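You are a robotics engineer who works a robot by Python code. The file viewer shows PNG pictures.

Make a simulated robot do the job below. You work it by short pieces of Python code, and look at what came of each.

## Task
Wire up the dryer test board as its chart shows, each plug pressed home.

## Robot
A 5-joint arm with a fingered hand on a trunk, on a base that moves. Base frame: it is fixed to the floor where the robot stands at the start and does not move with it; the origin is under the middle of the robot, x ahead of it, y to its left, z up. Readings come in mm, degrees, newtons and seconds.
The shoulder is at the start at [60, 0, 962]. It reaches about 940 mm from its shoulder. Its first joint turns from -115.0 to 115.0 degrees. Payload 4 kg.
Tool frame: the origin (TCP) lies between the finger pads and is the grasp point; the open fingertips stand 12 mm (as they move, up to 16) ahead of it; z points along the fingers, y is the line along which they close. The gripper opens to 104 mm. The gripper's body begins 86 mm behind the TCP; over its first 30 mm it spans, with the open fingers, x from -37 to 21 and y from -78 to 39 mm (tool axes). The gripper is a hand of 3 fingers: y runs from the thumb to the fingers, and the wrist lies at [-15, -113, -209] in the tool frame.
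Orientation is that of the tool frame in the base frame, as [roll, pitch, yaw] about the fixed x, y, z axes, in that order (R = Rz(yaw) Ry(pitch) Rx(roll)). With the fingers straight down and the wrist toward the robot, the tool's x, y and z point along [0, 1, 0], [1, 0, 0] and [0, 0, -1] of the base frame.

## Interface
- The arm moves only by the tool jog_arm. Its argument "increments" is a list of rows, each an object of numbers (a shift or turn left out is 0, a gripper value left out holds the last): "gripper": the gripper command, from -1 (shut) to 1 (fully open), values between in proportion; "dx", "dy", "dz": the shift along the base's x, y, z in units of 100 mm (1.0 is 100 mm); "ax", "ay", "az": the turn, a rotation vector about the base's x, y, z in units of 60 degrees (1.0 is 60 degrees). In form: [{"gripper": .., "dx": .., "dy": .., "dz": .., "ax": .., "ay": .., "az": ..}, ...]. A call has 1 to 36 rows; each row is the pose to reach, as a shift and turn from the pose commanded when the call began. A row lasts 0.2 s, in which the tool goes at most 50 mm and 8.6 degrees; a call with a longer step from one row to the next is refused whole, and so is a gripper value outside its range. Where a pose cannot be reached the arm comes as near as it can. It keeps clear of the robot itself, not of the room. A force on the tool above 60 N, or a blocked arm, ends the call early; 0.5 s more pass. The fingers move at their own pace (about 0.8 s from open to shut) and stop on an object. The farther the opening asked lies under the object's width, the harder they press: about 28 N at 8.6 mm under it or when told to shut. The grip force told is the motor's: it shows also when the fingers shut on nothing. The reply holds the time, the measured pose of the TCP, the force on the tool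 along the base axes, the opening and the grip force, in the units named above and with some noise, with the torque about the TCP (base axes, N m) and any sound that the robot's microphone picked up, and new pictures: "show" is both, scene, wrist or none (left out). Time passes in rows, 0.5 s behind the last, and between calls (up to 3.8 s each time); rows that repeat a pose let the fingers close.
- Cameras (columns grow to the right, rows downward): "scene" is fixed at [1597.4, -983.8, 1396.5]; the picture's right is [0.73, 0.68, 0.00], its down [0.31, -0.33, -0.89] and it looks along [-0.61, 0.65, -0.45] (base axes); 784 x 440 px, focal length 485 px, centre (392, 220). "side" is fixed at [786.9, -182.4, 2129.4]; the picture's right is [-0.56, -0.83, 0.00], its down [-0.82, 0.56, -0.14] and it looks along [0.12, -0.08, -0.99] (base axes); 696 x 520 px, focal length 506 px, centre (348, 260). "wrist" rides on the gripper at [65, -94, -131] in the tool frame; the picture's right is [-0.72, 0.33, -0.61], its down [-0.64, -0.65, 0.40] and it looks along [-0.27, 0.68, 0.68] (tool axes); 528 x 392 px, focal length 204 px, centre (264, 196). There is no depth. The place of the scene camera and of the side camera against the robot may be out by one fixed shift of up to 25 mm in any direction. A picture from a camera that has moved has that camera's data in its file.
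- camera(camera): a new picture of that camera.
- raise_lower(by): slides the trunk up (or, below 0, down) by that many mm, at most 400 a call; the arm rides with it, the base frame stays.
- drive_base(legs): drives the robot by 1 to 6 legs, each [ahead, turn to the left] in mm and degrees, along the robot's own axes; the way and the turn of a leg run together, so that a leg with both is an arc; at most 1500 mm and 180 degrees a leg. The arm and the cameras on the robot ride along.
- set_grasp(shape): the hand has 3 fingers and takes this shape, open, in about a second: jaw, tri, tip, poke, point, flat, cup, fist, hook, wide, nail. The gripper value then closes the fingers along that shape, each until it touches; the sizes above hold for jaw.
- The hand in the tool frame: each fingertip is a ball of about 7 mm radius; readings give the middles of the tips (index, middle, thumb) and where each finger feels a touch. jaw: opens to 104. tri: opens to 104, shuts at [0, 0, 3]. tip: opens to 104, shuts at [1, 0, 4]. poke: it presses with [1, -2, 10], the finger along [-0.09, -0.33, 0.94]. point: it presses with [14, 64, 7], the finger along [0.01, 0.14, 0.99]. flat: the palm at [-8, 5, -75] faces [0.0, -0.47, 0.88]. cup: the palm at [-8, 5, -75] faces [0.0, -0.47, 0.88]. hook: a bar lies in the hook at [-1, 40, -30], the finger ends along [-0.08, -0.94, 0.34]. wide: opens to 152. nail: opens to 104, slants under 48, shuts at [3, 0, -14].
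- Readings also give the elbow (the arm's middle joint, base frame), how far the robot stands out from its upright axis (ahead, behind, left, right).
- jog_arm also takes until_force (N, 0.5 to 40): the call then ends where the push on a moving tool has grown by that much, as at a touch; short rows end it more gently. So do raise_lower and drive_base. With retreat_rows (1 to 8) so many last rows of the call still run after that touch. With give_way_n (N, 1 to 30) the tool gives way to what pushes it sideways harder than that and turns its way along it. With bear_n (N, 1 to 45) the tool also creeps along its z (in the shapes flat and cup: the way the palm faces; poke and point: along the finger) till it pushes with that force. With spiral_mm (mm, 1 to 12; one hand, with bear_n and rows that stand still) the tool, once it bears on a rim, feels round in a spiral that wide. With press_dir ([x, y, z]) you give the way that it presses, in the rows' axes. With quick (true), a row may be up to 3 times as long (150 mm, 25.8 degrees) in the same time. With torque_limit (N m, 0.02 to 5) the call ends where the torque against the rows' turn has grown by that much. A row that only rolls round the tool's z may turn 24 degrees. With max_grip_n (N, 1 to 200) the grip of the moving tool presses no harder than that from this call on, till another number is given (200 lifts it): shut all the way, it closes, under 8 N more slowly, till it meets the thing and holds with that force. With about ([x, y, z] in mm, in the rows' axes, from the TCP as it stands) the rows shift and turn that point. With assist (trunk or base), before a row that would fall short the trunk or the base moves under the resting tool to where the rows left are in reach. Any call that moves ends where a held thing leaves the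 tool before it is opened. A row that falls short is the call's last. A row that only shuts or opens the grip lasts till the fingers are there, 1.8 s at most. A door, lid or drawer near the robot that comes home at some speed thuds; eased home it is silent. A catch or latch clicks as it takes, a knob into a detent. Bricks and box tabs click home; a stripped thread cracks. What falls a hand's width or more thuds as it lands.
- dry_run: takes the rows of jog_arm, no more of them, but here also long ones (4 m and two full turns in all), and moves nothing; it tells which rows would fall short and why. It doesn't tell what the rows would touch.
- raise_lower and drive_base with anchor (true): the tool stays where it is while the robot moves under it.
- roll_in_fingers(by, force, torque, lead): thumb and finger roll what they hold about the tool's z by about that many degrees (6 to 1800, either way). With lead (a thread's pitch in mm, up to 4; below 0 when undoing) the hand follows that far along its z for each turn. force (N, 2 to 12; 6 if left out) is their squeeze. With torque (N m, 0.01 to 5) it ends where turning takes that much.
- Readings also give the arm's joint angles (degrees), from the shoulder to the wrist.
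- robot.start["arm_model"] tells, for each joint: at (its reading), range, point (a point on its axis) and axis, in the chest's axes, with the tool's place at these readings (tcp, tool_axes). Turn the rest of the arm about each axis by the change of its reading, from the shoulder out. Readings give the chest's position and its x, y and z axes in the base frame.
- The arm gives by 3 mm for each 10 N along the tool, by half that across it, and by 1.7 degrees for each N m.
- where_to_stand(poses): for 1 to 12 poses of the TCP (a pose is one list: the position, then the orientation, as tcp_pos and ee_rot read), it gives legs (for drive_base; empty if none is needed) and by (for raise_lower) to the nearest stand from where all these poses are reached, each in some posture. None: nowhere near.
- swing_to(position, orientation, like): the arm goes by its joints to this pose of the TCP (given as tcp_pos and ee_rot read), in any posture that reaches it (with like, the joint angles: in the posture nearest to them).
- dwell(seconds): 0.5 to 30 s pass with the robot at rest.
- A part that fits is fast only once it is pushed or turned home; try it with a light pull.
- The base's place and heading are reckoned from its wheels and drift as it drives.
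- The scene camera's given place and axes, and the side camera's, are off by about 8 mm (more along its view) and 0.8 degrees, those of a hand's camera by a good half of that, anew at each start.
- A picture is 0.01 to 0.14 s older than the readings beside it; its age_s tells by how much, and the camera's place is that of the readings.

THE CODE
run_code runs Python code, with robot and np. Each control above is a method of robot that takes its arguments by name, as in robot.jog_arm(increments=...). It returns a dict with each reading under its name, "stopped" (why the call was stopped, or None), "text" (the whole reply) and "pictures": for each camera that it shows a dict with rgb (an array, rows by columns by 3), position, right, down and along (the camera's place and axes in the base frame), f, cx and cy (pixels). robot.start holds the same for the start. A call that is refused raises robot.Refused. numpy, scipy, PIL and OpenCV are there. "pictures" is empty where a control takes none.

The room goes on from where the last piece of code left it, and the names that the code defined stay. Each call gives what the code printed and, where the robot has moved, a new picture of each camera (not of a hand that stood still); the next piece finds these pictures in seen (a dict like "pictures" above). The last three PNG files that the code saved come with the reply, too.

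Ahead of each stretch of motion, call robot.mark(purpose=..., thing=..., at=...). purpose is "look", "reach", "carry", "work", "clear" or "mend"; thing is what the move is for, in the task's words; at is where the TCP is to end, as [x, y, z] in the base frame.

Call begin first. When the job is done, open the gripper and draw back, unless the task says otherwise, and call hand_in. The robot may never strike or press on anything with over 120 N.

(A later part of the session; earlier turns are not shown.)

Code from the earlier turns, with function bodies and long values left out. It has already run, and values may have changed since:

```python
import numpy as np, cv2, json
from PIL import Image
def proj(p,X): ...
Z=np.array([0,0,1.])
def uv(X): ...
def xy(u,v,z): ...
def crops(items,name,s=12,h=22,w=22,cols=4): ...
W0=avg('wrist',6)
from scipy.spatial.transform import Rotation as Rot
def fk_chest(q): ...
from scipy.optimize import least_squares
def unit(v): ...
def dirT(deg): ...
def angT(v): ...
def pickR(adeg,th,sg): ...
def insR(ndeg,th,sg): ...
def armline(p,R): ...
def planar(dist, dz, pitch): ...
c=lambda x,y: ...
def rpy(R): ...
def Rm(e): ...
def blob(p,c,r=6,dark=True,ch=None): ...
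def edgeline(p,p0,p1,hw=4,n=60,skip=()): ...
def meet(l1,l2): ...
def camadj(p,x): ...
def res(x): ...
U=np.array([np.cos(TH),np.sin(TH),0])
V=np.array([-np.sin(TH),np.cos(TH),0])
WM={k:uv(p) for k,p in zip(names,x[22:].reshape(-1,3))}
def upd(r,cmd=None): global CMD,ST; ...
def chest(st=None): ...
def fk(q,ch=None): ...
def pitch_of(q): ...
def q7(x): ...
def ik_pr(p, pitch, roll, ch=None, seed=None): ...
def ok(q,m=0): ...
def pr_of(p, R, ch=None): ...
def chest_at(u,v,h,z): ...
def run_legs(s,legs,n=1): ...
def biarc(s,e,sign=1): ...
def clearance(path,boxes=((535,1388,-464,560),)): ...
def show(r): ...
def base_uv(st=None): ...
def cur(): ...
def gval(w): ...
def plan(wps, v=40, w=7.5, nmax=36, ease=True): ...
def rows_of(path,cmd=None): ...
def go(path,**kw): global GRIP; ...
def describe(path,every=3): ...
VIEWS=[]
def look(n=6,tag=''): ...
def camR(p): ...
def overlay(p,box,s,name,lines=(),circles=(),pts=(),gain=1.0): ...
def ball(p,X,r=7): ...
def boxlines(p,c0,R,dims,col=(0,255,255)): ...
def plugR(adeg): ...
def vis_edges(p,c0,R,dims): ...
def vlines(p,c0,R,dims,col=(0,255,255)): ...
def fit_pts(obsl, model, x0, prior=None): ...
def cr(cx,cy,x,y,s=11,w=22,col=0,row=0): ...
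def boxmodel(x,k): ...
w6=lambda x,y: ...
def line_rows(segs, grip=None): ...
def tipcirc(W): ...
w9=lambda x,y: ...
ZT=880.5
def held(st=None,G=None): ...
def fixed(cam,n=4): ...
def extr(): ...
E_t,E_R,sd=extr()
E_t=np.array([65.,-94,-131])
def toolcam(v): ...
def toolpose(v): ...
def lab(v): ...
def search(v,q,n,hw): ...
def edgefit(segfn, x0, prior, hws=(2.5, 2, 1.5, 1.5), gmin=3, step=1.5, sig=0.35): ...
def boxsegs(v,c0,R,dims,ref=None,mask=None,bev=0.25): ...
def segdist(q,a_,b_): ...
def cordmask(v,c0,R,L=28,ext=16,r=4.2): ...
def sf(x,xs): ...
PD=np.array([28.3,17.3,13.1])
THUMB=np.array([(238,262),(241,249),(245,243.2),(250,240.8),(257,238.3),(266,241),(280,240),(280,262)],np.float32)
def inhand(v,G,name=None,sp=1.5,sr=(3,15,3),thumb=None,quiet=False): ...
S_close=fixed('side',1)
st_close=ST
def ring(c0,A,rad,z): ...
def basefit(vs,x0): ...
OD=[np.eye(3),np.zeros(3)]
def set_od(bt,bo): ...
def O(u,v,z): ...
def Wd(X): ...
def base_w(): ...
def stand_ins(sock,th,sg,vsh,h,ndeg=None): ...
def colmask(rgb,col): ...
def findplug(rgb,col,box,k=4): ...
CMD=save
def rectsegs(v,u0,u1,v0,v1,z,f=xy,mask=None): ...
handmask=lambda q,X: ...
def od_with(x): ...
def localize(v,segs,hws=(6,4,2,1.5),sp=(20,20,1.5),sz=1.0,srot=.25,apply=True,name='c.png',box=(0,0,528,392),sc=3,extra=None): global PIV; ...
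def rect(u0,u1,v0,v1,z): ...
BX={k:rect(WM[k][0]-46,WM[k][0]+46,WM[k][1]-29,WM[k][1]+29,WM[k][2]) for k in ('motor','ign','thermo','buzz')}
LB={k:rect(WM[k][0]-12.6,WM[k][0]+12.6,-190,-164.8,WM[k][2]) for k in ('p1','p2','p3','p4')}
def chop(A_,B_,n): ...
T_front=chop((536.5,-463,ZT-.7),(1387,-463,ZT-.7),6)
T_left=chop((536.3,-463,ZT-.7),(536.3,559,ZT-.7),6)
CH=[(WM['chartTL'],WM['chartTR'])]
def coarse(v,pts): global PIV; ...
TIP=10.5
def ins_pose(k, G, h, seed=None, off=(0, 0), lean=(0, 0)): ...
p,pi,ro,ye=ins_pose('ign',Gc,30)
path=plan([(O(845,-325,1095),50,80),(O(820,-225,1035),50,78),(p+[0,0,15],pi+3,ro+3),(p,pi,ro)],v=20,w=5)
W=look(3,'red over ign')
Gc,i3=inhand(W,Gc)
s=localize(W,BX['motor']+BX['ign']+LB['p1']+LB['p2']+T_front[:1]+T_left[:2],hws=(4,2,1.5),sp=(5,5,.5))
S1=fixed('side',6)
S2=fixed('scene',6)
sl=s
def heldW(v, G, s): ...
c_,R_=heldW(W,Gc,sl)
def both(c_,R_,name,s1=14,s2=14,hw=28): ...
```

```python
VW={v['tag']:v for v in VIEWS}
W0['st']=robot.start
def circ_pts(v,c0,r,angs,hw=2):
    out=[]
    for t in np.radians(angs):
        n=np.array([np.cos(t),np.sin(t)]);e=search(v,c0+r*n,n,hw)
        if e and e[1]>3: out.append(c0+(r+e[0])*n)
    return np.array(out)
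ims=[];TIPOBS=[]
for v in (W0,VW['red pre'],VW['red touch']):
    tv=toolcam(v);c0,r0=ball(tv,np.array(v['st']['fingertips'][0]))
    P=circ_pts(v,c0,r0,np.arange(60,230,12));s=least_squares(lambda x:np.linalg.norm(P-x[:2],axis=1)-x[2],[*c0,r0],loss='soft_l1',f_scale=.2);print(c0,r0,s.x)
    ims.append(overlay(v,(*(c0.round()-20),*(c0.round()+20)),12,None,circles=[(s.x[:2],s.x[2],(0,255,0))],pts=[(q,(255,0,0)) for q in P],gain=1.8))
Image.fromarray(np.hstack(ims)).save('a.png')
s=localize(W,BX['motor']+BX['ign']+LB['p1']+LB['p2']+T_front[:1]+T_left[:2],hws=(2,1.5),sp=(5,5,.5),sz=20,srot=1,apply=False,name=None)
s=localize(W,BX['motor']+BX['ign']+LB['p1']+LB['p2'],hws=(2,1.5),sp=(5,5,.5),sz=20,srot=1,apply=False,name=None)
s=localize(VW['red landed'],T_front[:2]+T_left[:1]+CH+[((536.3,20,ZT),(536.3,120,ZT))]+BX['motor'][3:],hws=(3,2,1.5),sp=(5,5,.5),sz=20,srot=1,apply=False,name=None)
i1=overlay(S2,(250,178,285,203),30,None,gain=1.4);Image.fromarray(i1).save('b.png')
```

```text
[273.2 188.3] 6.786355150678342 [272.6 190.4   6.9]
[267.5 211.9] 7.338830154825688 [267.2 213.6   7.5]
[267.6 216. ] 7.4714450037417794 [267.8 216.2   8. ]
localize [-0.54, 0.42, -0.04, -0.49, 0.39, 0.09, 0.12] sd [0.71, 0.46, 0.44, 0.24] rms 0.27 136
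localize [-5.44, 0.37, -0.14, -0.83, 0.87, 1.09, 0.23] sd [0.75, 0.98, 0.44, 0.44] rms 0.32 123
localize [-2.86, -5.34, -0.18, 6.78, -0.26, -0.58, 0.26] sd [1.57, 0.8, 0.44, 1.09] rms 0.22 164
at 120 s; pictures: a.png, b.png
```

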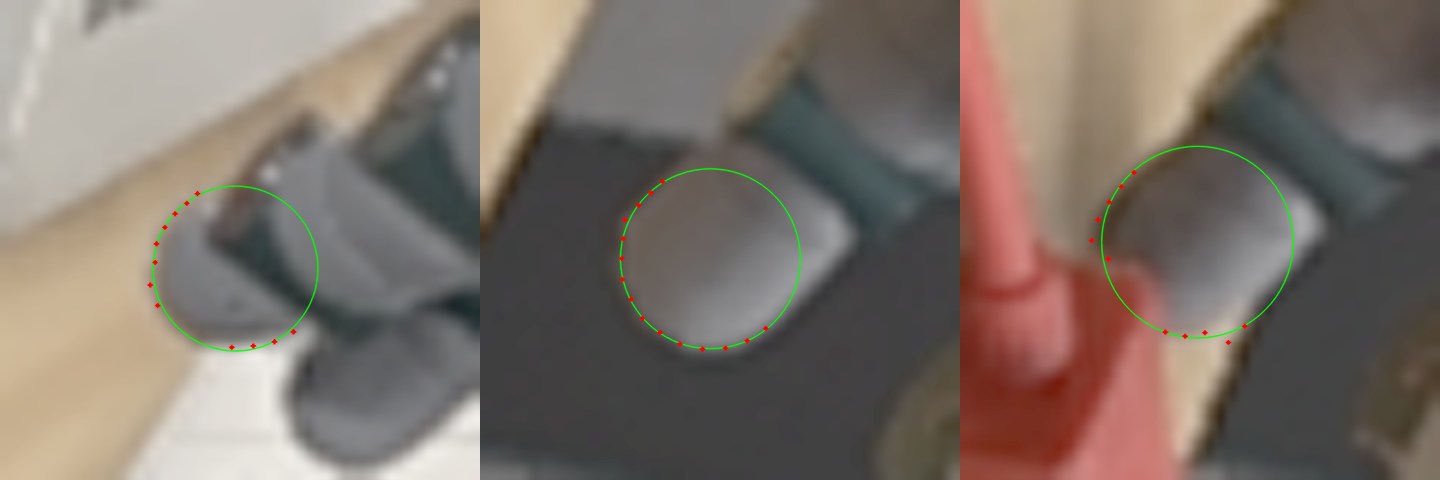

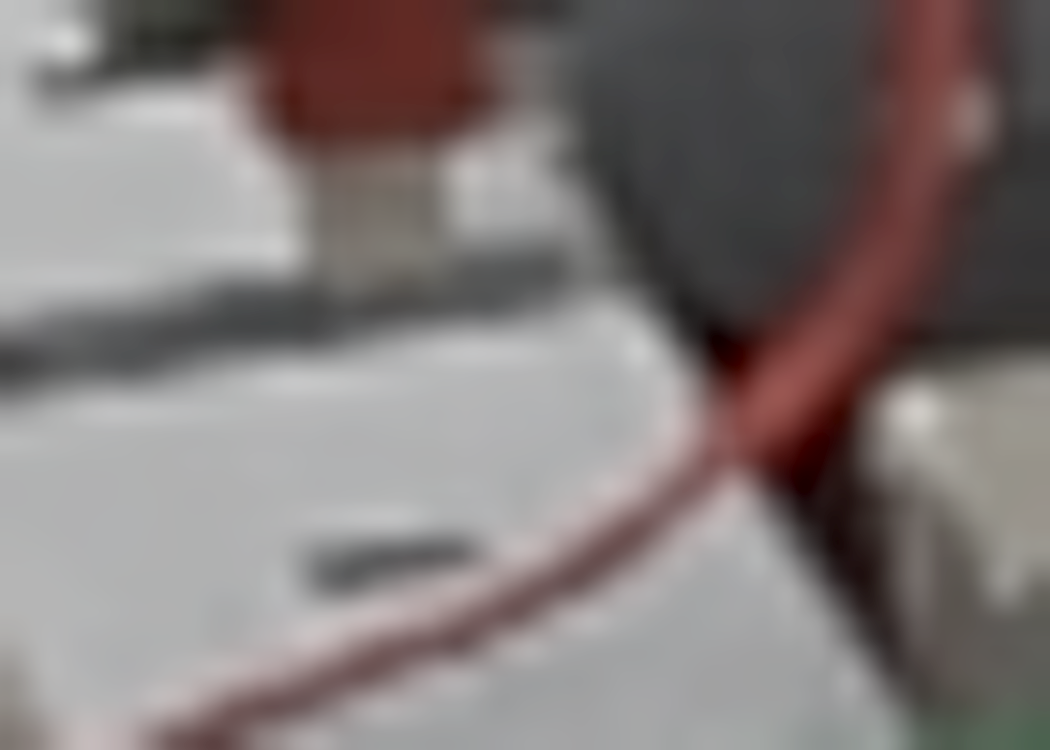

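```python
E_t0=E_t.copy();E_R0=E_R.copy();OD0=[OD[0].copy(),OD[1].copy()]
def rv(x): return Rot.from_rotvec(np.radians(x)).as_matrix()
def mkview(v,et,er,fs,dp,dr):
    R=camR(v)@E_R0.T;p=v['position']-R@E_t0;R=rv(dr)@R;p=p+dp
    q=dict(v);q['lab']=lab(v);q['position']=p+R@(E_t0+et);q['right'],q['down'],q['along']=(R@rv(er)@E_R0).T;q['f']=v['f']*(1+fs/100);return q,p,R
los=unit(-E_t0);PIV=toolpose(W)[0]*[1,1,0];vl=VW['red landed']
def unpack(x): return dict(et=x[0:3],er=x[3:6],fs=x[6],pd=x[7:10],pl=x[10:13],n=x[13:37].reshape(4,6),od=x[37:40],g=x[40:46],zo=x[46],tip=x[47:49])
def model(x):
    P=unpack(x);vs=[mkview(v,P['et'],P['er'],P['fs'],P['n'][i,:3],P['n'][i,3:]) for i,v in enumerate((VW['red pre'],VW['red touch'],vl,W))]
    R=rv([0,0,P['od'][2]]);odR=R@OD0[0];odt=R@(OD0[1]-PIV)+PIV+xy(*P['od'][:2],P['zo'])
    cg,Rg=Gc[0]+P['g'][:3],rv(P['g'][3:])@Gc[1];ch=vs[3][1]+vs[3][2]@cg;Rh=vs[3][2]@Rg
    return P,vs,odR,odt,(xy(*P['pl'][:2],880.5+P['pd'][2]/2),plugR(P['pl'][2]),P['pd']),(ch,Rh,P['pd']),(odR.T@(ch-odt),odR.T@Rh,P['pd']),cg
def sf(x,xs):
    P,vs,odR,odt,pl,hd,hw_,cg=model(x);_,vs0,_,_,pl0,hd0,hw0,_=model(xs);out=[]
    for i in (0,1): out+=[(vs[i][0],*s_[1:]) for s_ in boxsegs(vs0[i][0],*pl,ref=pl0,mask=cordmask(vs0[i][0],*pl0[:2]))]
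    Ow=lambda A_:odR@xy(*A_)+odt
    out+=[(vs[2][0],Ow(A_),Ow(B_),handmask) for A_,B_ in T_front[:2]+T_left[:1]+CH+[((536.3,20,ZT),(536.3,120,ZT))]+BX['motor'][3:]]
    out+=[(vs[3][0],Ow(A_),Ow(B_),handmask) for A_,B_ in BX['motor']+BX['ign']+LB['p1']+LB['p2']+T_left[:2]]
    cm=cordmask(vs0[3][0],*hd0[:2]);out+=[(vs[3][0],*s_[1:]) for s_ in boxsegs(vs0[3][0],*hd,ref=hd0,mask=lambda q,X: cm(q,X) or cv2.pointPolygonTest(THUMB,(float(q[0]),float(q[1])),True)>-1)]
    return out
def pr(x):
    P,vs,odR,odt,pl,hd,hw_,cg=model(x);r=[P['et']/5,P['er']/.4,[P['fs']/.3],(P['n']/[.7,.7,.7,.15,.15,.15]).ravel(),[P['zo']/1.0],[(cg[1]-.9)/.5],P['g'][3:]/4,(P['tip']-[10.5,11.5])/1]
    tv=dict(W);tv['position']=E_t0+P['et'];tv['right'],tv['down'],tv['along']=(rv(P['er'])@E_R0).T;tv['f']=W['f']*(1+P['fs']/100)
    r+=[(proj(tv,[6.4,58.5,2.8])-[272.6,190.4])/.7,(proj(tv,[.7,30.2,4.9])-[267.2,213.6])/.7]
    c_,R_,pd=hw_;r+=[[(proj(S2,c_+R_[:,0]*(pd[0]/2+5))[0]-(250+377/30))/.25,(proj(S2,c_+R_[:,0]*pd[0]/2+U*pd[2]/2)[1]-(178+143/30))/.4]]
    return np.concatenate([np.ravel(k) for k in r])
x0=np.zeros(49);x0[0:3]=-7*los;x0[7:10]=PD*1.04;x0[10:13]=[589,511.5,180];x0[47:49]=[10.5,11.5];x0[40:43]=0
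x0[13+12:13+18]=[1,4,1,.1,-.4,0];x0[13+18:13+24]=[0,0,1,.32,-.74,-.08];x0[37:39]=uv(toolpose(W)[1]@(-7*los))[:2]
x0[10:12]+=uv(toolpose(VW['red touch'])[1]@(-7*los))[:2]*0
s=edgefit(sf,x0,pr,hws=(3,2,1.5),step=2.5);P=unpack(s.x);SDs=unpack(s.sd)
for k in P: print(k,np.round(P[k],2).tolist(),np.round(SDs[k],2).tolist() if k!='n' else '')
print(s.rms,len(s.M),np.round(pr(s.x)[-11:],1));_,vs,odR,odt,pl,hd,hw_,cg=model(s.x);c_,R_,pd=hw_
print('centre',uv(c_),'tip end',uv(c_+R_[:,0]*(pd[0]/2+TIP)),'axis',np.round(uv(R_[:,0]),3).tolist(),'w',angT(R_[:,1]),'cg',cg);cal=s
PD_old=PD;PD=pd.copy();both(c_,R_,'a.png',12,12)
```

```text
et [3.45, -2.12, -3.4] [0.73, 0.79, 0.88]
er [-0.19, -0.54, -0.03] [0.19, 0.11, 0.19]
fs -0.0 0.22
pd [29.53, 17.71, 13.42] [0.37, 0.2, 0.13]
pl [589.87, 511.04, 181.0] [1.31, 0.97, 0.48]
n [[0.13, 0.19, 0.71, 0.05, 0.02, 0.0], [-0.13, -0.19, -0.68, 0.04, -0.05, -0.0], [0.54, 1.08, -0.46, -0.17, 0.02, 0.22], [-0.54, -1.08, 0.89, 0.2, -0.15, -0.3]] 
od [-0.54, -4.33, -0.29] [0.8, 0.79, 0.25]
g [-0.6, 2.77, 1.98, -1.79, -0.46, 1.67] [0.66, 0.46, 0.78, 1.23, 0.88, 1.12]
zo -0.87 0.75
tip [10.5, 11.5] [1.0, 1.0]
0.27630206637736177 553 [-0.4 -0.1  0.4  0.   0.   0.1  0.4 -0.6  0.2  0.5 -0.5]
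centre [ 792.2 -165.4  976.5] tip end [ 792.8 -165.6  951.2] axis [0.024, -0.008, -1.0] w 89.65495687231711 cg [3.4 0.7 4.3]
at 120 s; pictures: a.png
```

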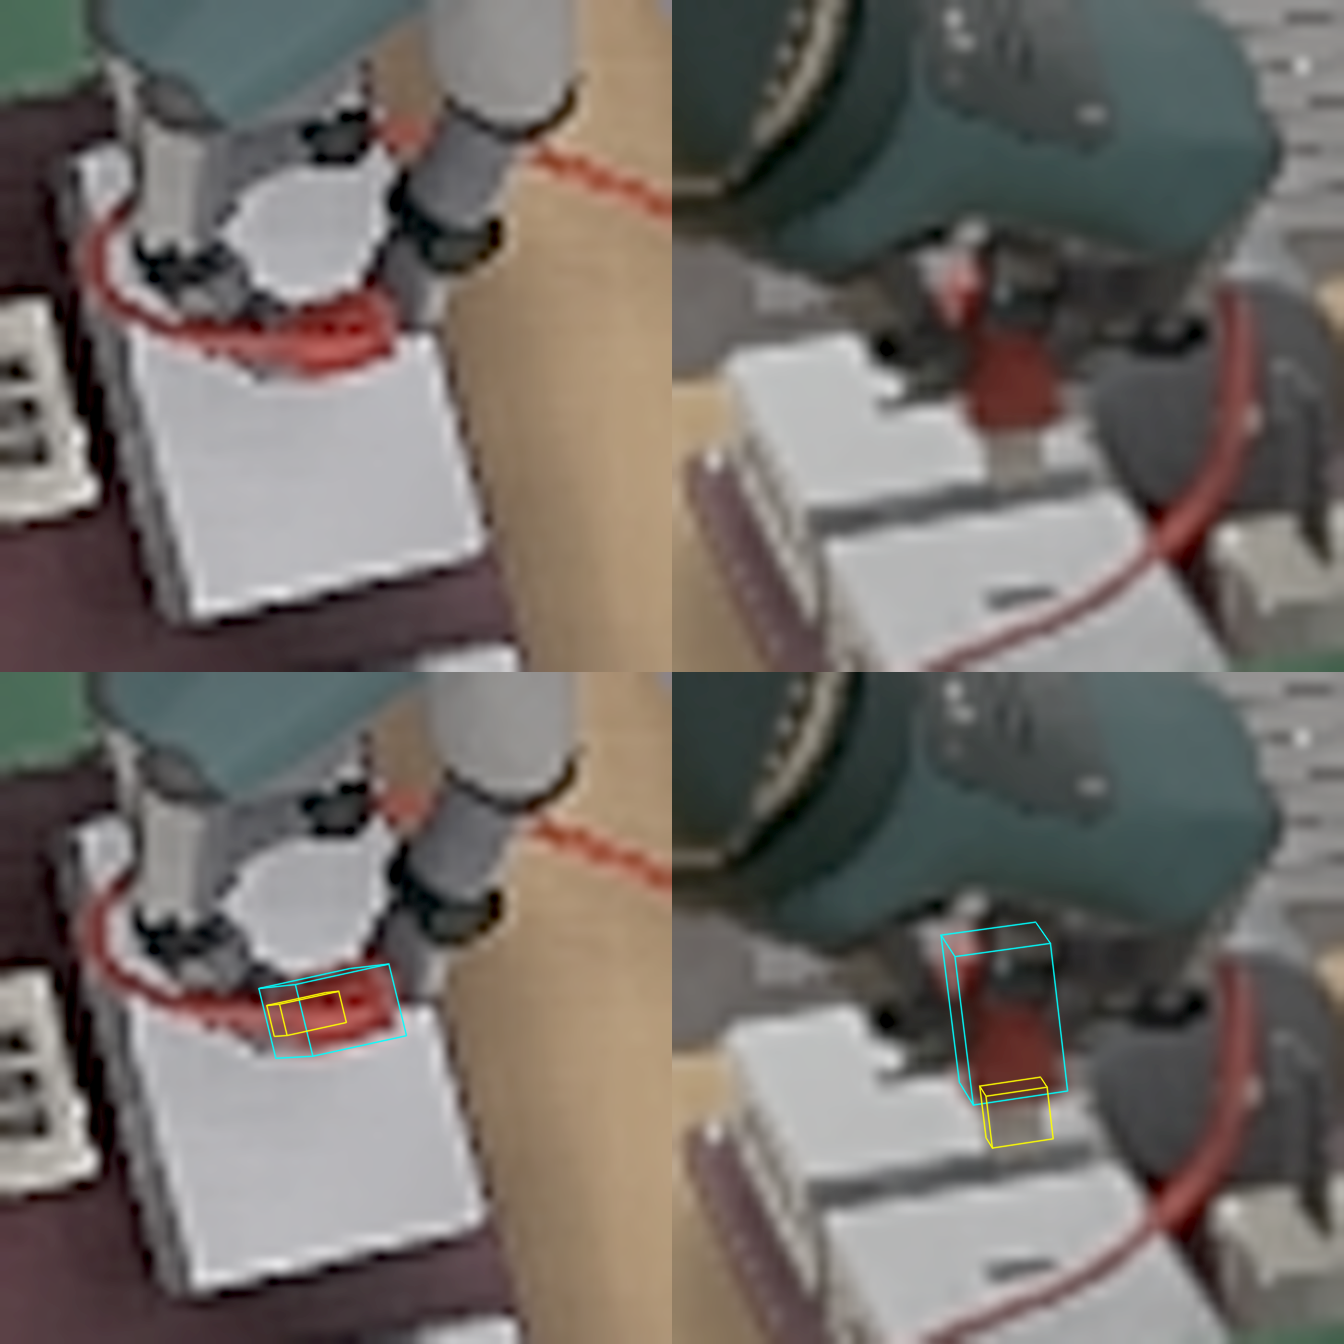

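```python
ET=P['et'].copy();ER=P['er'].copy();PD=np.array([29.5,17.7,13.4])
E_t=E_t0+ET;E_R=rv(ER)@E_R0
def calv(v):
    if v.get('cal'): return v
    q,_,_=mkview(v,ET,ER,0,np.zeros(3),np.zeros(3));q['cal']=True;return q
_look=look
def look(n=4,tag=''):
    v=calv(_look(n,tag));VW[tag]=v;return v
for k in VW: VW[k]=calv(VW[k])
OD[0],OD[1]=odR,odt;W=calv(W);Gc=(cg,rv(P['g'][3:])@Gc[1])
def inhand(v,G,name=None,sp=1.5,sr=(3,15,3),thumb=None,quiet=False,yc=None):
    tv=toolcam(v);th=THUMB if thumb is None else thumb
    if yc is None:
        t=v['st'].get('touch');yc=(t[0][1]+t[2][1])/2 if t and t[0] and t[2] else .6;yc=.5*yc+.35
    g=lambda x:(G[0]+x[:3],rv(x[3:6])@G[1],PD)
    def sf(x,xs):
        cm=cordmask(tv,*g(xs)[:2]);return boxsegs(tv,*g(x),ref=g(xs),mask=lambda q,X: cm(q,X) or cv2.pointPolygonTest(th,(float(q[0]),float(q[1])),True)>-1)
    s=edgefit(sf,np.zeros(6),lambda x:np.r_[x[0]/sp,(G[0][1]+x[1]-yc)/.4,x[2]/sp,x[3:]/np.array(sr)],hws=(2,1.5,1.2),step=1)
    c0,R,_=g(s.x);a_=R[:,0]
    if not quiet: print('in hand: centre',c0,'tilt %.1f'%np.degrees(np.arcsin(a_[2])),'axis y %.1f'%np.degrees(np.arcsin(a_[1])),'spin %.1f'%np.degrees(np.arcsin(R[1,2])),'change',s.x,'sd',s.sd,'rms %.2f'%s.rms,len(s.M))
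    im=overlay(tv,(228,205,284,265),12,name,vlines(tv,c0,R,PD),pts=[(m[2],(255,255,0)) for m in s.M],gain=1.5)
    return (c0,R),im
G_=(Gc[0],rv([0,-10,0])@Gc[1])
for i in range(2): G_,_=inhand(VW['red carry'],G_)
Sc=camadj(S_close,np.r_[0,0,7.5,0,0,0]);c1,R1=held(st_close,G_)
o=lambda x,y:(x/7,330+y/7)
pts=[((1,1,-1),o(90,300)),((-1,1,-1),o(448,249)),((1,-1,-1),o(68,455)),((-1,-1,-1),o(430,398)),((1,-1,1),o(98,535)),((-1,-1,1),o(462,473))]
Rt=Rm(st_close['ee_rot'])
for k,q in pts: print(k,proj(Sc,c1+R1@(np.array(k)*PD/2)),np.array(q))
s=least_squares(lambda x:np.concatenate([proj(Sc,c1+x[:3]+Rt@rv(x[3:])@G_[1]@(np.array(k)*PD/2))-q for k,q in pts]),np.zeros(6));R2=rv(s.x[3:])@G_[1]
print(s.x,s.cost,'tilt %.1f axis y %.1f spin %.1f'%tuple(np.degrees(np.arcsin([R2[2,0],R2[1,0],R2[1,2]]))))
Gc,im=inhand(W,Gc,'a.png')
```

```text
in hand: centre [0.6 0.5 5.5] tilt 36.4 axis y 1.4 spin 5.6 change [-2.8 -0.2  1.2  4.6 -2.1 -3.6] sd [0.3 0.4 0.5 1.  0.8 0.9] rms 0.25 73
in hand: centre [0.6 0.4 5.5] tilt 37.1 axis y 1.5 spin 5.1 change [ 0.  -0.  -0.  -0.5  0.8  0.2] sd [0.3 0.4 0.5 0.9 0.8 0.9] rms 0.23 71
(1, 1, -1) [ 14.2 378.1] [ 12.9 372.9]
(-1, 1, -1) [ 64.6 373.5] [ 64.  365.6]
(1, -1, -1) [  8.8 402.7] [  9.7 395. ]
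(-1, -1, -1) [ 61.1 397.2] [ 61.4 386.9]
(1, -1, 1) [ 14.4 412.6] [ 14.  406.4]
(-1, -1, 1) [ 65.1 407.1] [ 66.  397.6]
[ 4.8 -0.9 -2.1 -1.2  0.1  6.8] 1.1186558258388382 tilt 37.3 axis y -3.2 spin 0.0
in hand: centre [3.6 0.7 3.9] tilt 48.7 axis y 3.0 spin 0.2 change [ 0.3  0.1 -0.3 -1.   0.4 -1.5] sd [0.3 0.4 0.5 1.1 0.7 0.8] rms 0.25 74
at 120 s; pictures: a.png
```

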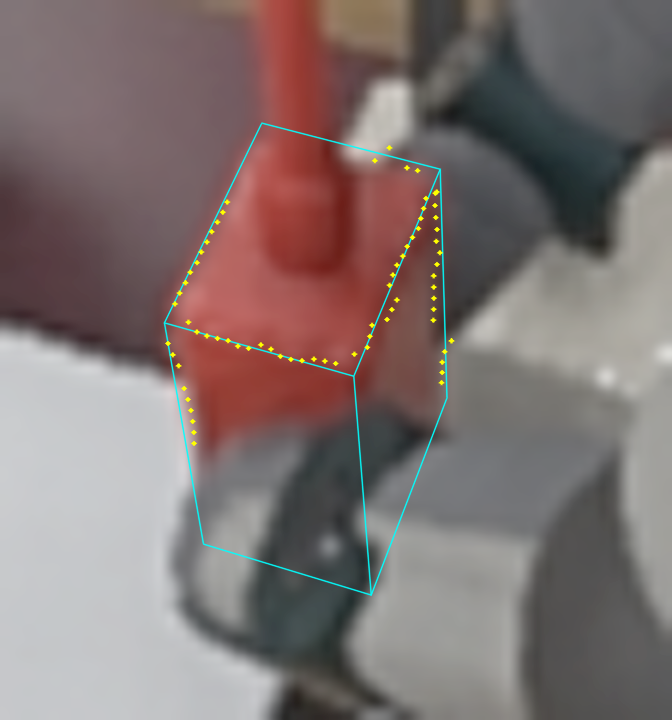

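```python
def localize(v,segs,hws=(6,4,2,1.5),sp=(20,20,1.5),sz=1.0,srot=.2,apply=True,name='c.png',box=(0,0,528,392),sc=3,extra=None,quiet=False):
    global PIV
    PIV=toolpose(v)[0]*[1,1,0];tcp=toolpose(v)[0]
    def vw(x):
        vv=camadj(v,np.r_[0,0,0,x[4:7]]);vv['position']=tcp+rv(x[4:7])@(v['position']-tcp)+x[3]*Z;vv['lab']=lab(v);return vv
    def mk(x):
        R,t=od_with(x);vv=vw(x);mk_=(lambda q,X:handmask(q,X) or extra(q)) if extra else handmask
        return [(vv,R@xy(*A_)+t,R@xy(*B_)+t,mk_) for A_,B_ in segs if min((R@xy(*K)+t-v['position'])@v['along'] for K in (A_,B_))>25]
    s=edgefit(lambda x,xs:mk(x),np.zeros(7),lambda x:np.r_[x[:3]/sp,x[3]/sz,x[4:7]/srot],hws=hws,step=2)
    if name: overlay(v,box,sc,name,[(proj(vv,A_),proj(vv,B_),(0,255,255)) for vv,A_,B_,_ in mk(s.x)],pts=[(m[2],(255,0,255)) for m in s.M])
    if not quiet: print('localize',np.round(s.x,2).tolist(),'sd',np.round(s.sd[:4],2).tolist(),'rms %.2f'%s.rms,len(s.M))
    R,t=od_with(s.x);vv=vw(s.x);ww=dict(vv);ww['position']=R.T@(vv['position']-t)
    for k in ('right','down','along'): ww[k]=R.T@vv[k]
    if apply: OD[0],OD[1]=R,t
    return ww   # the view in table (world) coordinates
WW=localize(W,BX['motor']+BX['ign']+LB['p1']+LB['p2']+T_left[:2],hws=(3,2,1.5),sp=(3,3,.4),name=None)
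for k in ('motor','ign','p1'):
    c_=WM[k];s=edgefit(lambda x,xs:rectsegs(WW,c_[0]+x[0]-x[2]/2,c_[0]+x[0]+x[2]/2,c_[1]+x[1]-x[3]/2,c_[1]+x[1]+x[3]/2,c_[2],mask=lambda q,X:(k=='ign' and q[1]<265.5)),[0,0,7.5,13],lambda x:(x-[0,0,7.5,13])/[3,3,2,2 if k!='ign' else .1],hws=(2,1.5),step=1);print(k,np.round(s.x,2).tolist())
def redness(v):
    q=dict(v);L=lab(v).copy();q['lab']=L;return q
f12=lambda S,c_,x,y,col: None
# joint fit of the held plug in table axes
pw,Rw=toolpose(WW);cW,RW=pw+Rw@Gc[0],Rw@Gc[1]
def g(x): return cW+x[:3],rv(x[3:6])@RW,PD
def sf(x,xs):
    cm=cordmask(WW,*g(xs)[:2]);out=boxsegs(WW,*g(x),ref=g(xs),mask=lambda q,X: cm(q,X) or cv2.pointPolygonTest(THUMB,(float(q[0]),float(q[1])),True)>-1)
    c_,R_,_=g(x);c0_,R0_,_=g(xs);zc=c0_[2]
    out+=[s_ for k in range(2) for s_ in boxsegs(S2,c_,R_,PD,ref=g(xs),mask=lambda q,X:X[2]>zc-4)]
    out+=[s_ for k in range(2) for s_ in boxsegs(S1,c_,R_,PD,ref=g(xs),mask=lambda q,X:not(X[2]>zc+10 and ((X-c0_)@V<-7 or ((X-c0_)@U<-5 and (X-c0_)@V<2))))]
    return out
s=edgefit(sf,np.zeros(6),lambda x:np.r_[x[:3]/2,x[3:]/5,((Rw.T@(g(x)[0]-pw))[1]-.8)/.5,(proj(S2,g(x)[0]+g(x)[1][:,0]*(PD[0]/2+5))[0]-(250+377/30))/.15],hws=(1.5,1.2,1.2),step=.8)
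c_,R_,_=g(s.x);print(s.x,s.sd,s.rms);print('centre',uv(c_),'tip end',uv(c_+R_[:,0]*(PD[0]/2+TIP)),'axis',np.round(uv(R_[:,0]),3).tolist(),'w',angT(R_[:,1]))
both(c_,R_,'a.png',16,16,18)
SK=lambda k,du=7.5,dv=13:rect(WM[k][0]-du/2,WM[k][0]+du/2,WM[k][1]-dv/2,WM[k][1]+dv/2,WM[k][2])
def seglines(v,segs,col=(255,0,255)): return [(proj(v,xy(*A_)),proj(v,xy(*B_)),col) for A_,B_ in segs]
overlay(WW,(225,205,290,285),12,'b.png',vlines(WW,c_,R_,PD)+vlines(WW,c_+R_[:,0]*(PD[0]/2+TIP/2),R_,(TIP,11.5,6),(255,255,0))+seglines(WW,SK('ign')),gain=1.4);
```

```text
localize [0.11, 1.33, 0.24, 1.0, 0.24, -0.18, -0.06] sd [0.06, 0.09, 0.18, 0.09] rms 0.31 338
motor [-0.39, 0.96, 8.05, 12.18]
ign [-0.43, 1.23, 7.76, 13.0]
p1 [-0.05, 0.18, 7.42, 11.38]
[-0.  -0.2 -1.3 -3.4 -0.1 -0.1] [0.1 0.2 0.2 0.6 0.4 0.6] 0.27363917987213987
centre [ 792.3 -165.6  975.7] tip end [ 793.3 -166.4  950.5] axis [0.04, -0.032, -0.999] w 90.00487908675258
at 120 s; pictures: a.png, b.png
```

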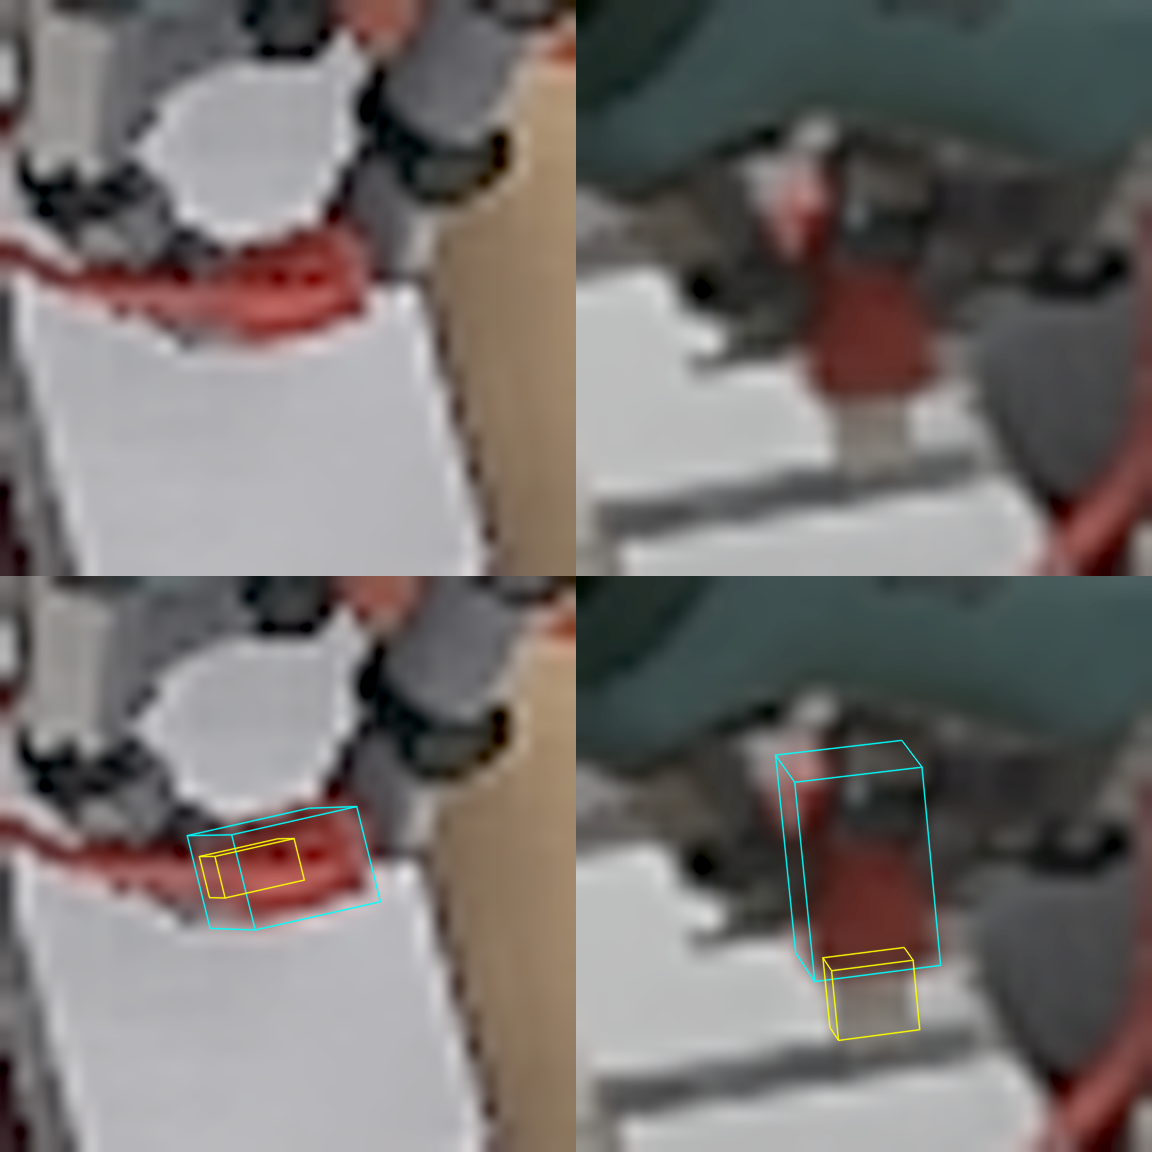

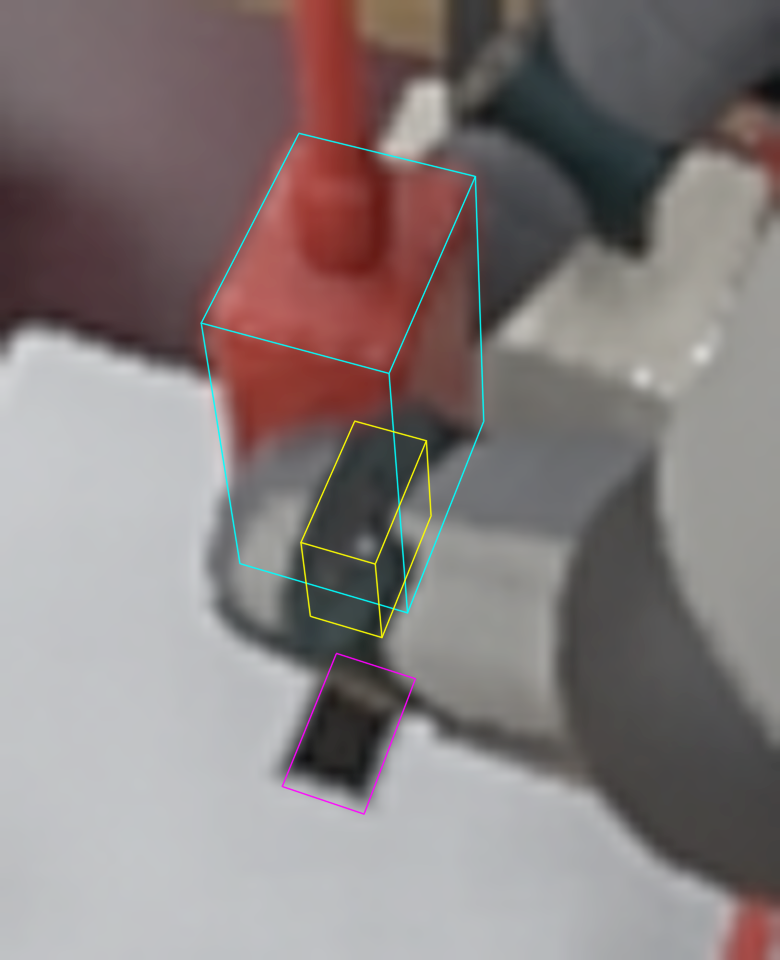

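```python
Gc=(Rw.T@(c_-pw),Rw.T@R_);print(Gc[0],np.degrees(np.arcsin([Gc[1][2,0],Gc[1][1,0],Gc[1][1,2]])))
def sync(WW):
    global CMD
    pw,Rw=toolpose(WW);CMD=(OD[0]@pw+OD[1],OD[0]@Rw)
def plan_to(wps,**kw):
    # like plan, but keeps the small off-model part of the present orientation
    p,pi,ro=cur();Rn=fk(ik_pr(p,pi,ro))[1];dR=Rn.T@CMD[1]
    return [(a_,R@dR,g_,q) for a_,R,g_,q in plan(wps,**kw)]
sync(WW);p,pi,ro,ye=ins_pose('ign',Gc,4,off=(-.4,.8),lean=(0,.7));print(Wd(p),Wd(CMD[0]),pi,ro,cur()[1:],ye)
path=plan_to([(p+[0,0,10],pi,ro),(p,pi,ro)],v=6,w=2);print(len(path))
r=go(path)
W=look(4,'red near ign');S1=fixed('side',6);S2=fixed('scene',6)
WW=localize(W,BX['motor']+BX['ign']+LB['p1']+LB['p2']+T_left[:2],hws=(3,2,1.5),sp=(3,3,.4),name=None,extra=lambda q:278<q[0]<300 and q[1]>270)
G2,im=inhand(W,Gc,sr=(1.5,5,1.5))
def report(WW,G,k):
    pw,Rw=toolpose(WW);c_,R_=pw+Rw@G[0],Rw@G[1];print('tip end - socket',uv(c_+R_[:,0]*(PD[0]/2+TIP))-WM[k],'lean',np.degrees(uv(R_[:,0]))[:2],'yaw %.1f'%((angT(R_[:,1])%180)-90));return c_,R_
report(WW,Gc,'ign');c_,R_=report(WW,G2,'ign');both(c_,R_,'a.png',16,16,18)
```

```text
[2.7 0.6 4.9] [47.4 -0.1  0.1]
[ 796.2 -168.4  954.7] [ 797.5 -166.2  977.7] 35.41236057807355 56.09915279378303 (np.float64(38.807732731698806), np.float64(56.32259855656185)) 0.5751059392717792
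5
stopped: None | t 120.9 | tcp(uv) [ 754.2 -179.2  953.3] rot [178.9, -42.9, 161.6] F [0.1, 0.0, 0.2] M [0.01, 0.02, 0.0] w 14.4 f 28.3
   q [-21.5, 75.8, 0.0, 51.0, 0.0, -1.5, 56.3] base [1380.9 -810.   112.4] chest z 1230.2 tips [[0.0, 12.0, 2.6], [-7.8, -4.1, -59.5], [0.2, -11.6, 1.6]] {'touch': [[1.8, 9.8, 3.2], None, [0.7, -8.3, 2.9]], "joints allow a turn about the tool's z of": [0.0, 0.0]}
   cmd-meas [ 2.1 -2.5  0.6] [ 0.2 -0.5 -0. ]
localize [-0.34, 0.18, 0.11, 1.43, 0.2, -0.25, -0.03] sd [0.05, 0.07, 0.18, 0.1] rms 0.31 289
in hand: centre [3.1 0.8 4.5] tilt 48.0 axis y 1.0 spin 1.8 change [ 0.3  0.2 -0.4  0.3  0.5 -2.1] sd [0.3 0.4 0.5 0.9 0.6 0.7] rms 0.22 73
tip end - socket [-1.5  1.4  4.9] lean [-0.   0.9] yaw 0.2
tip end - socket [-1.7  2.1  5.4] lean [-0.6  2. ] yaw 1.9
at 121 s; pictures: scene, wrist, side, a.png
```

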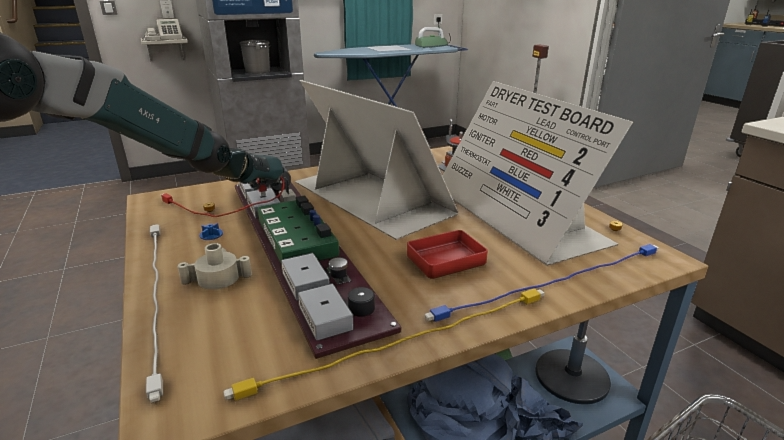

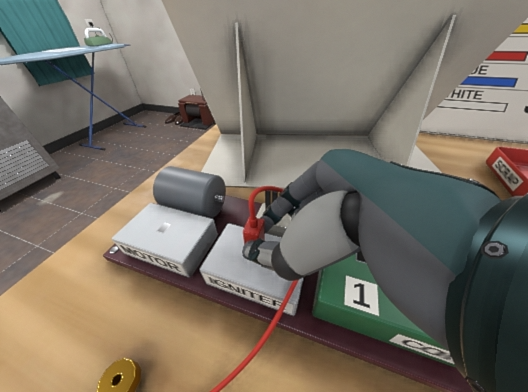

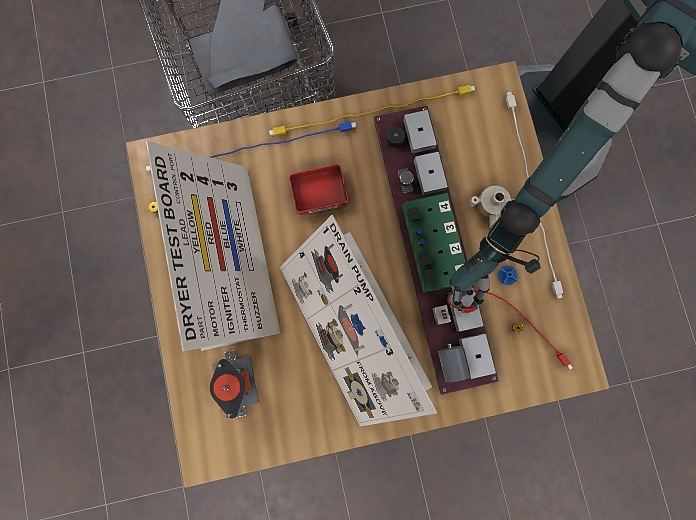

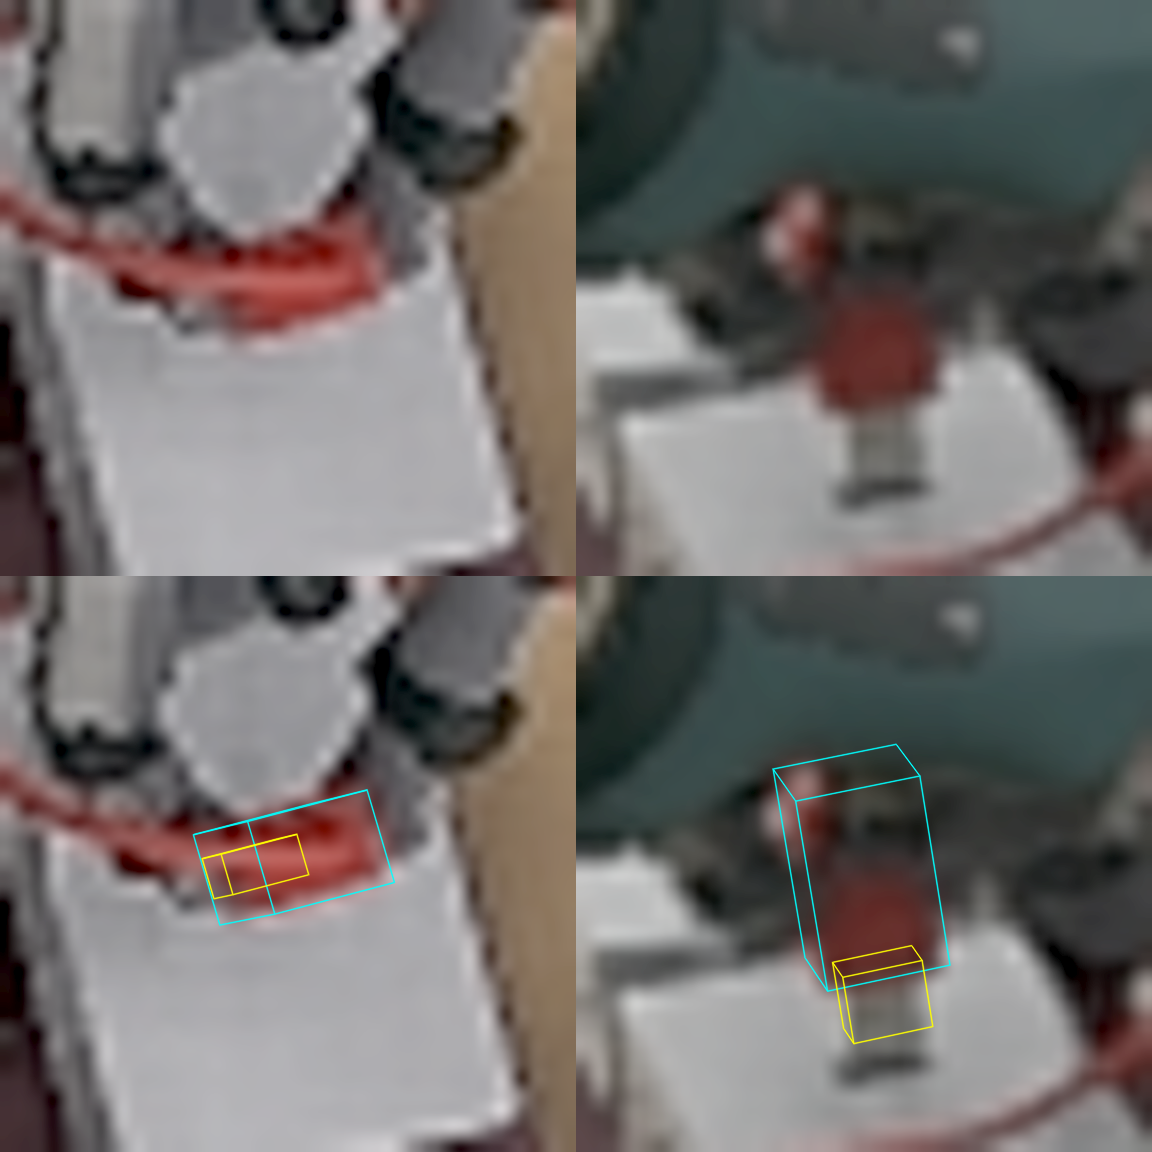

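```python
def dO(u,v,z): return OD[0]@xy(u,v,z)
def straight(segs):
    p0,R0=CMD;p,pi,ro=cur();Rn=fk(ik_pr(p,pi,ro))[1];dR=Rn.T@R0
    return [(a_,R@dR,g_,q) for a_,R,g_,q in line_rows(segs)]
robot.mark(purpose='work',thing='red plug, igniter socket',at=[float(k) for k in CMD[0]+[0,0,-15]])
d=dO(1.1,-1.1,-2)
r=go(straight([(d,1.3),(d-15*Z,1.2)]),until_force=8)
def check(k,G,segs,extra=None,n=4,sr=(1.5,5,1.5),pics=True):
    global W,WW,S1,S2
    W=look(n,'chk');WW=localize(W,segs,hws=(3,2,1.5),sp=(3,3,.4),name=None,extra=extra,sz=1.5)
    G2,im=inhand(W,G,sr=sr);report(WW,G,k);c_,R_=report(WW,G2,k)
    if pics: S1=fixed('side',4);S2=fixed('scene',4);both(c_,R_,'a.png',14,14,18);Image.fromarray(im).save('b.png')
    return G2
SEG=BX['motor']+BX['ign']+LB['p1']+LB['p2']+T_left[:2];EX=lambda q:278<q[0]<300 and q[1]>270
G2=check('ign',Gc,SEG,EX)
```

```text
stopped: stopped in row 15: the force on the tool changed by as much as was asked; the commanded pose now lies on the row's line, as far along as the tool got | t 124.4 | tcp(uv) [ 756.2 -180.4  942.5] rot [179.0, -42.8, 161.4] F [-0.3, 0.1, 1.3] M [0.0, -0.03, -0.03] w 14.0 f 27.9
   q [-21.4, 76.8, 0.0, 50.7, 0.0, -2.2, 56.3] base [1381.2 -810.2  112.4] chest z 1230.1 tips [[0.0, 12.0, 2.6], [-7.8, -4.1, -59.5], [1.3, -12.6, 2.3]] {'touch': [[0.5, 9.7, 3.1], None, [1.1, -8.6, 2.4]], "joints allow a turn about the tool's z of": [0.0, 0.0], 'stopped in row 15': "the force on the tool changed by as much as was asked; the commanded pose now lies on the row's line, as far along as the tool got"}
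   cmd-meas [ 1.2 -2.4 -5.6] [ 0.2 -0.4  0.1]
localize [-0.72, 1.13, 0.11, 0.68, 0.11, -0.25, -0.03] sd [0.05, 0.07, 0.18, 0.1] rms 0.30 273
in hand: centre [3.8 0.6 4.2] tilt 49.4 axis y 0.4 spin 1.4 change [ 1.   0.1 -0.7  0.5  2.  -1.3] sd [0.3 0.4 0.5 0.9 0.6 0.7] rms 0.19 76
tip end - socket [ 0.6  1.1 -4.9] lean [-0.  1.] yaw 0.1
tip end - socket [-0.6  1.4 -3.7] lean [-2.   1.5] yaw 1.4
at 124 s; pictures: scene, wrist, side, a.png, b.png
```

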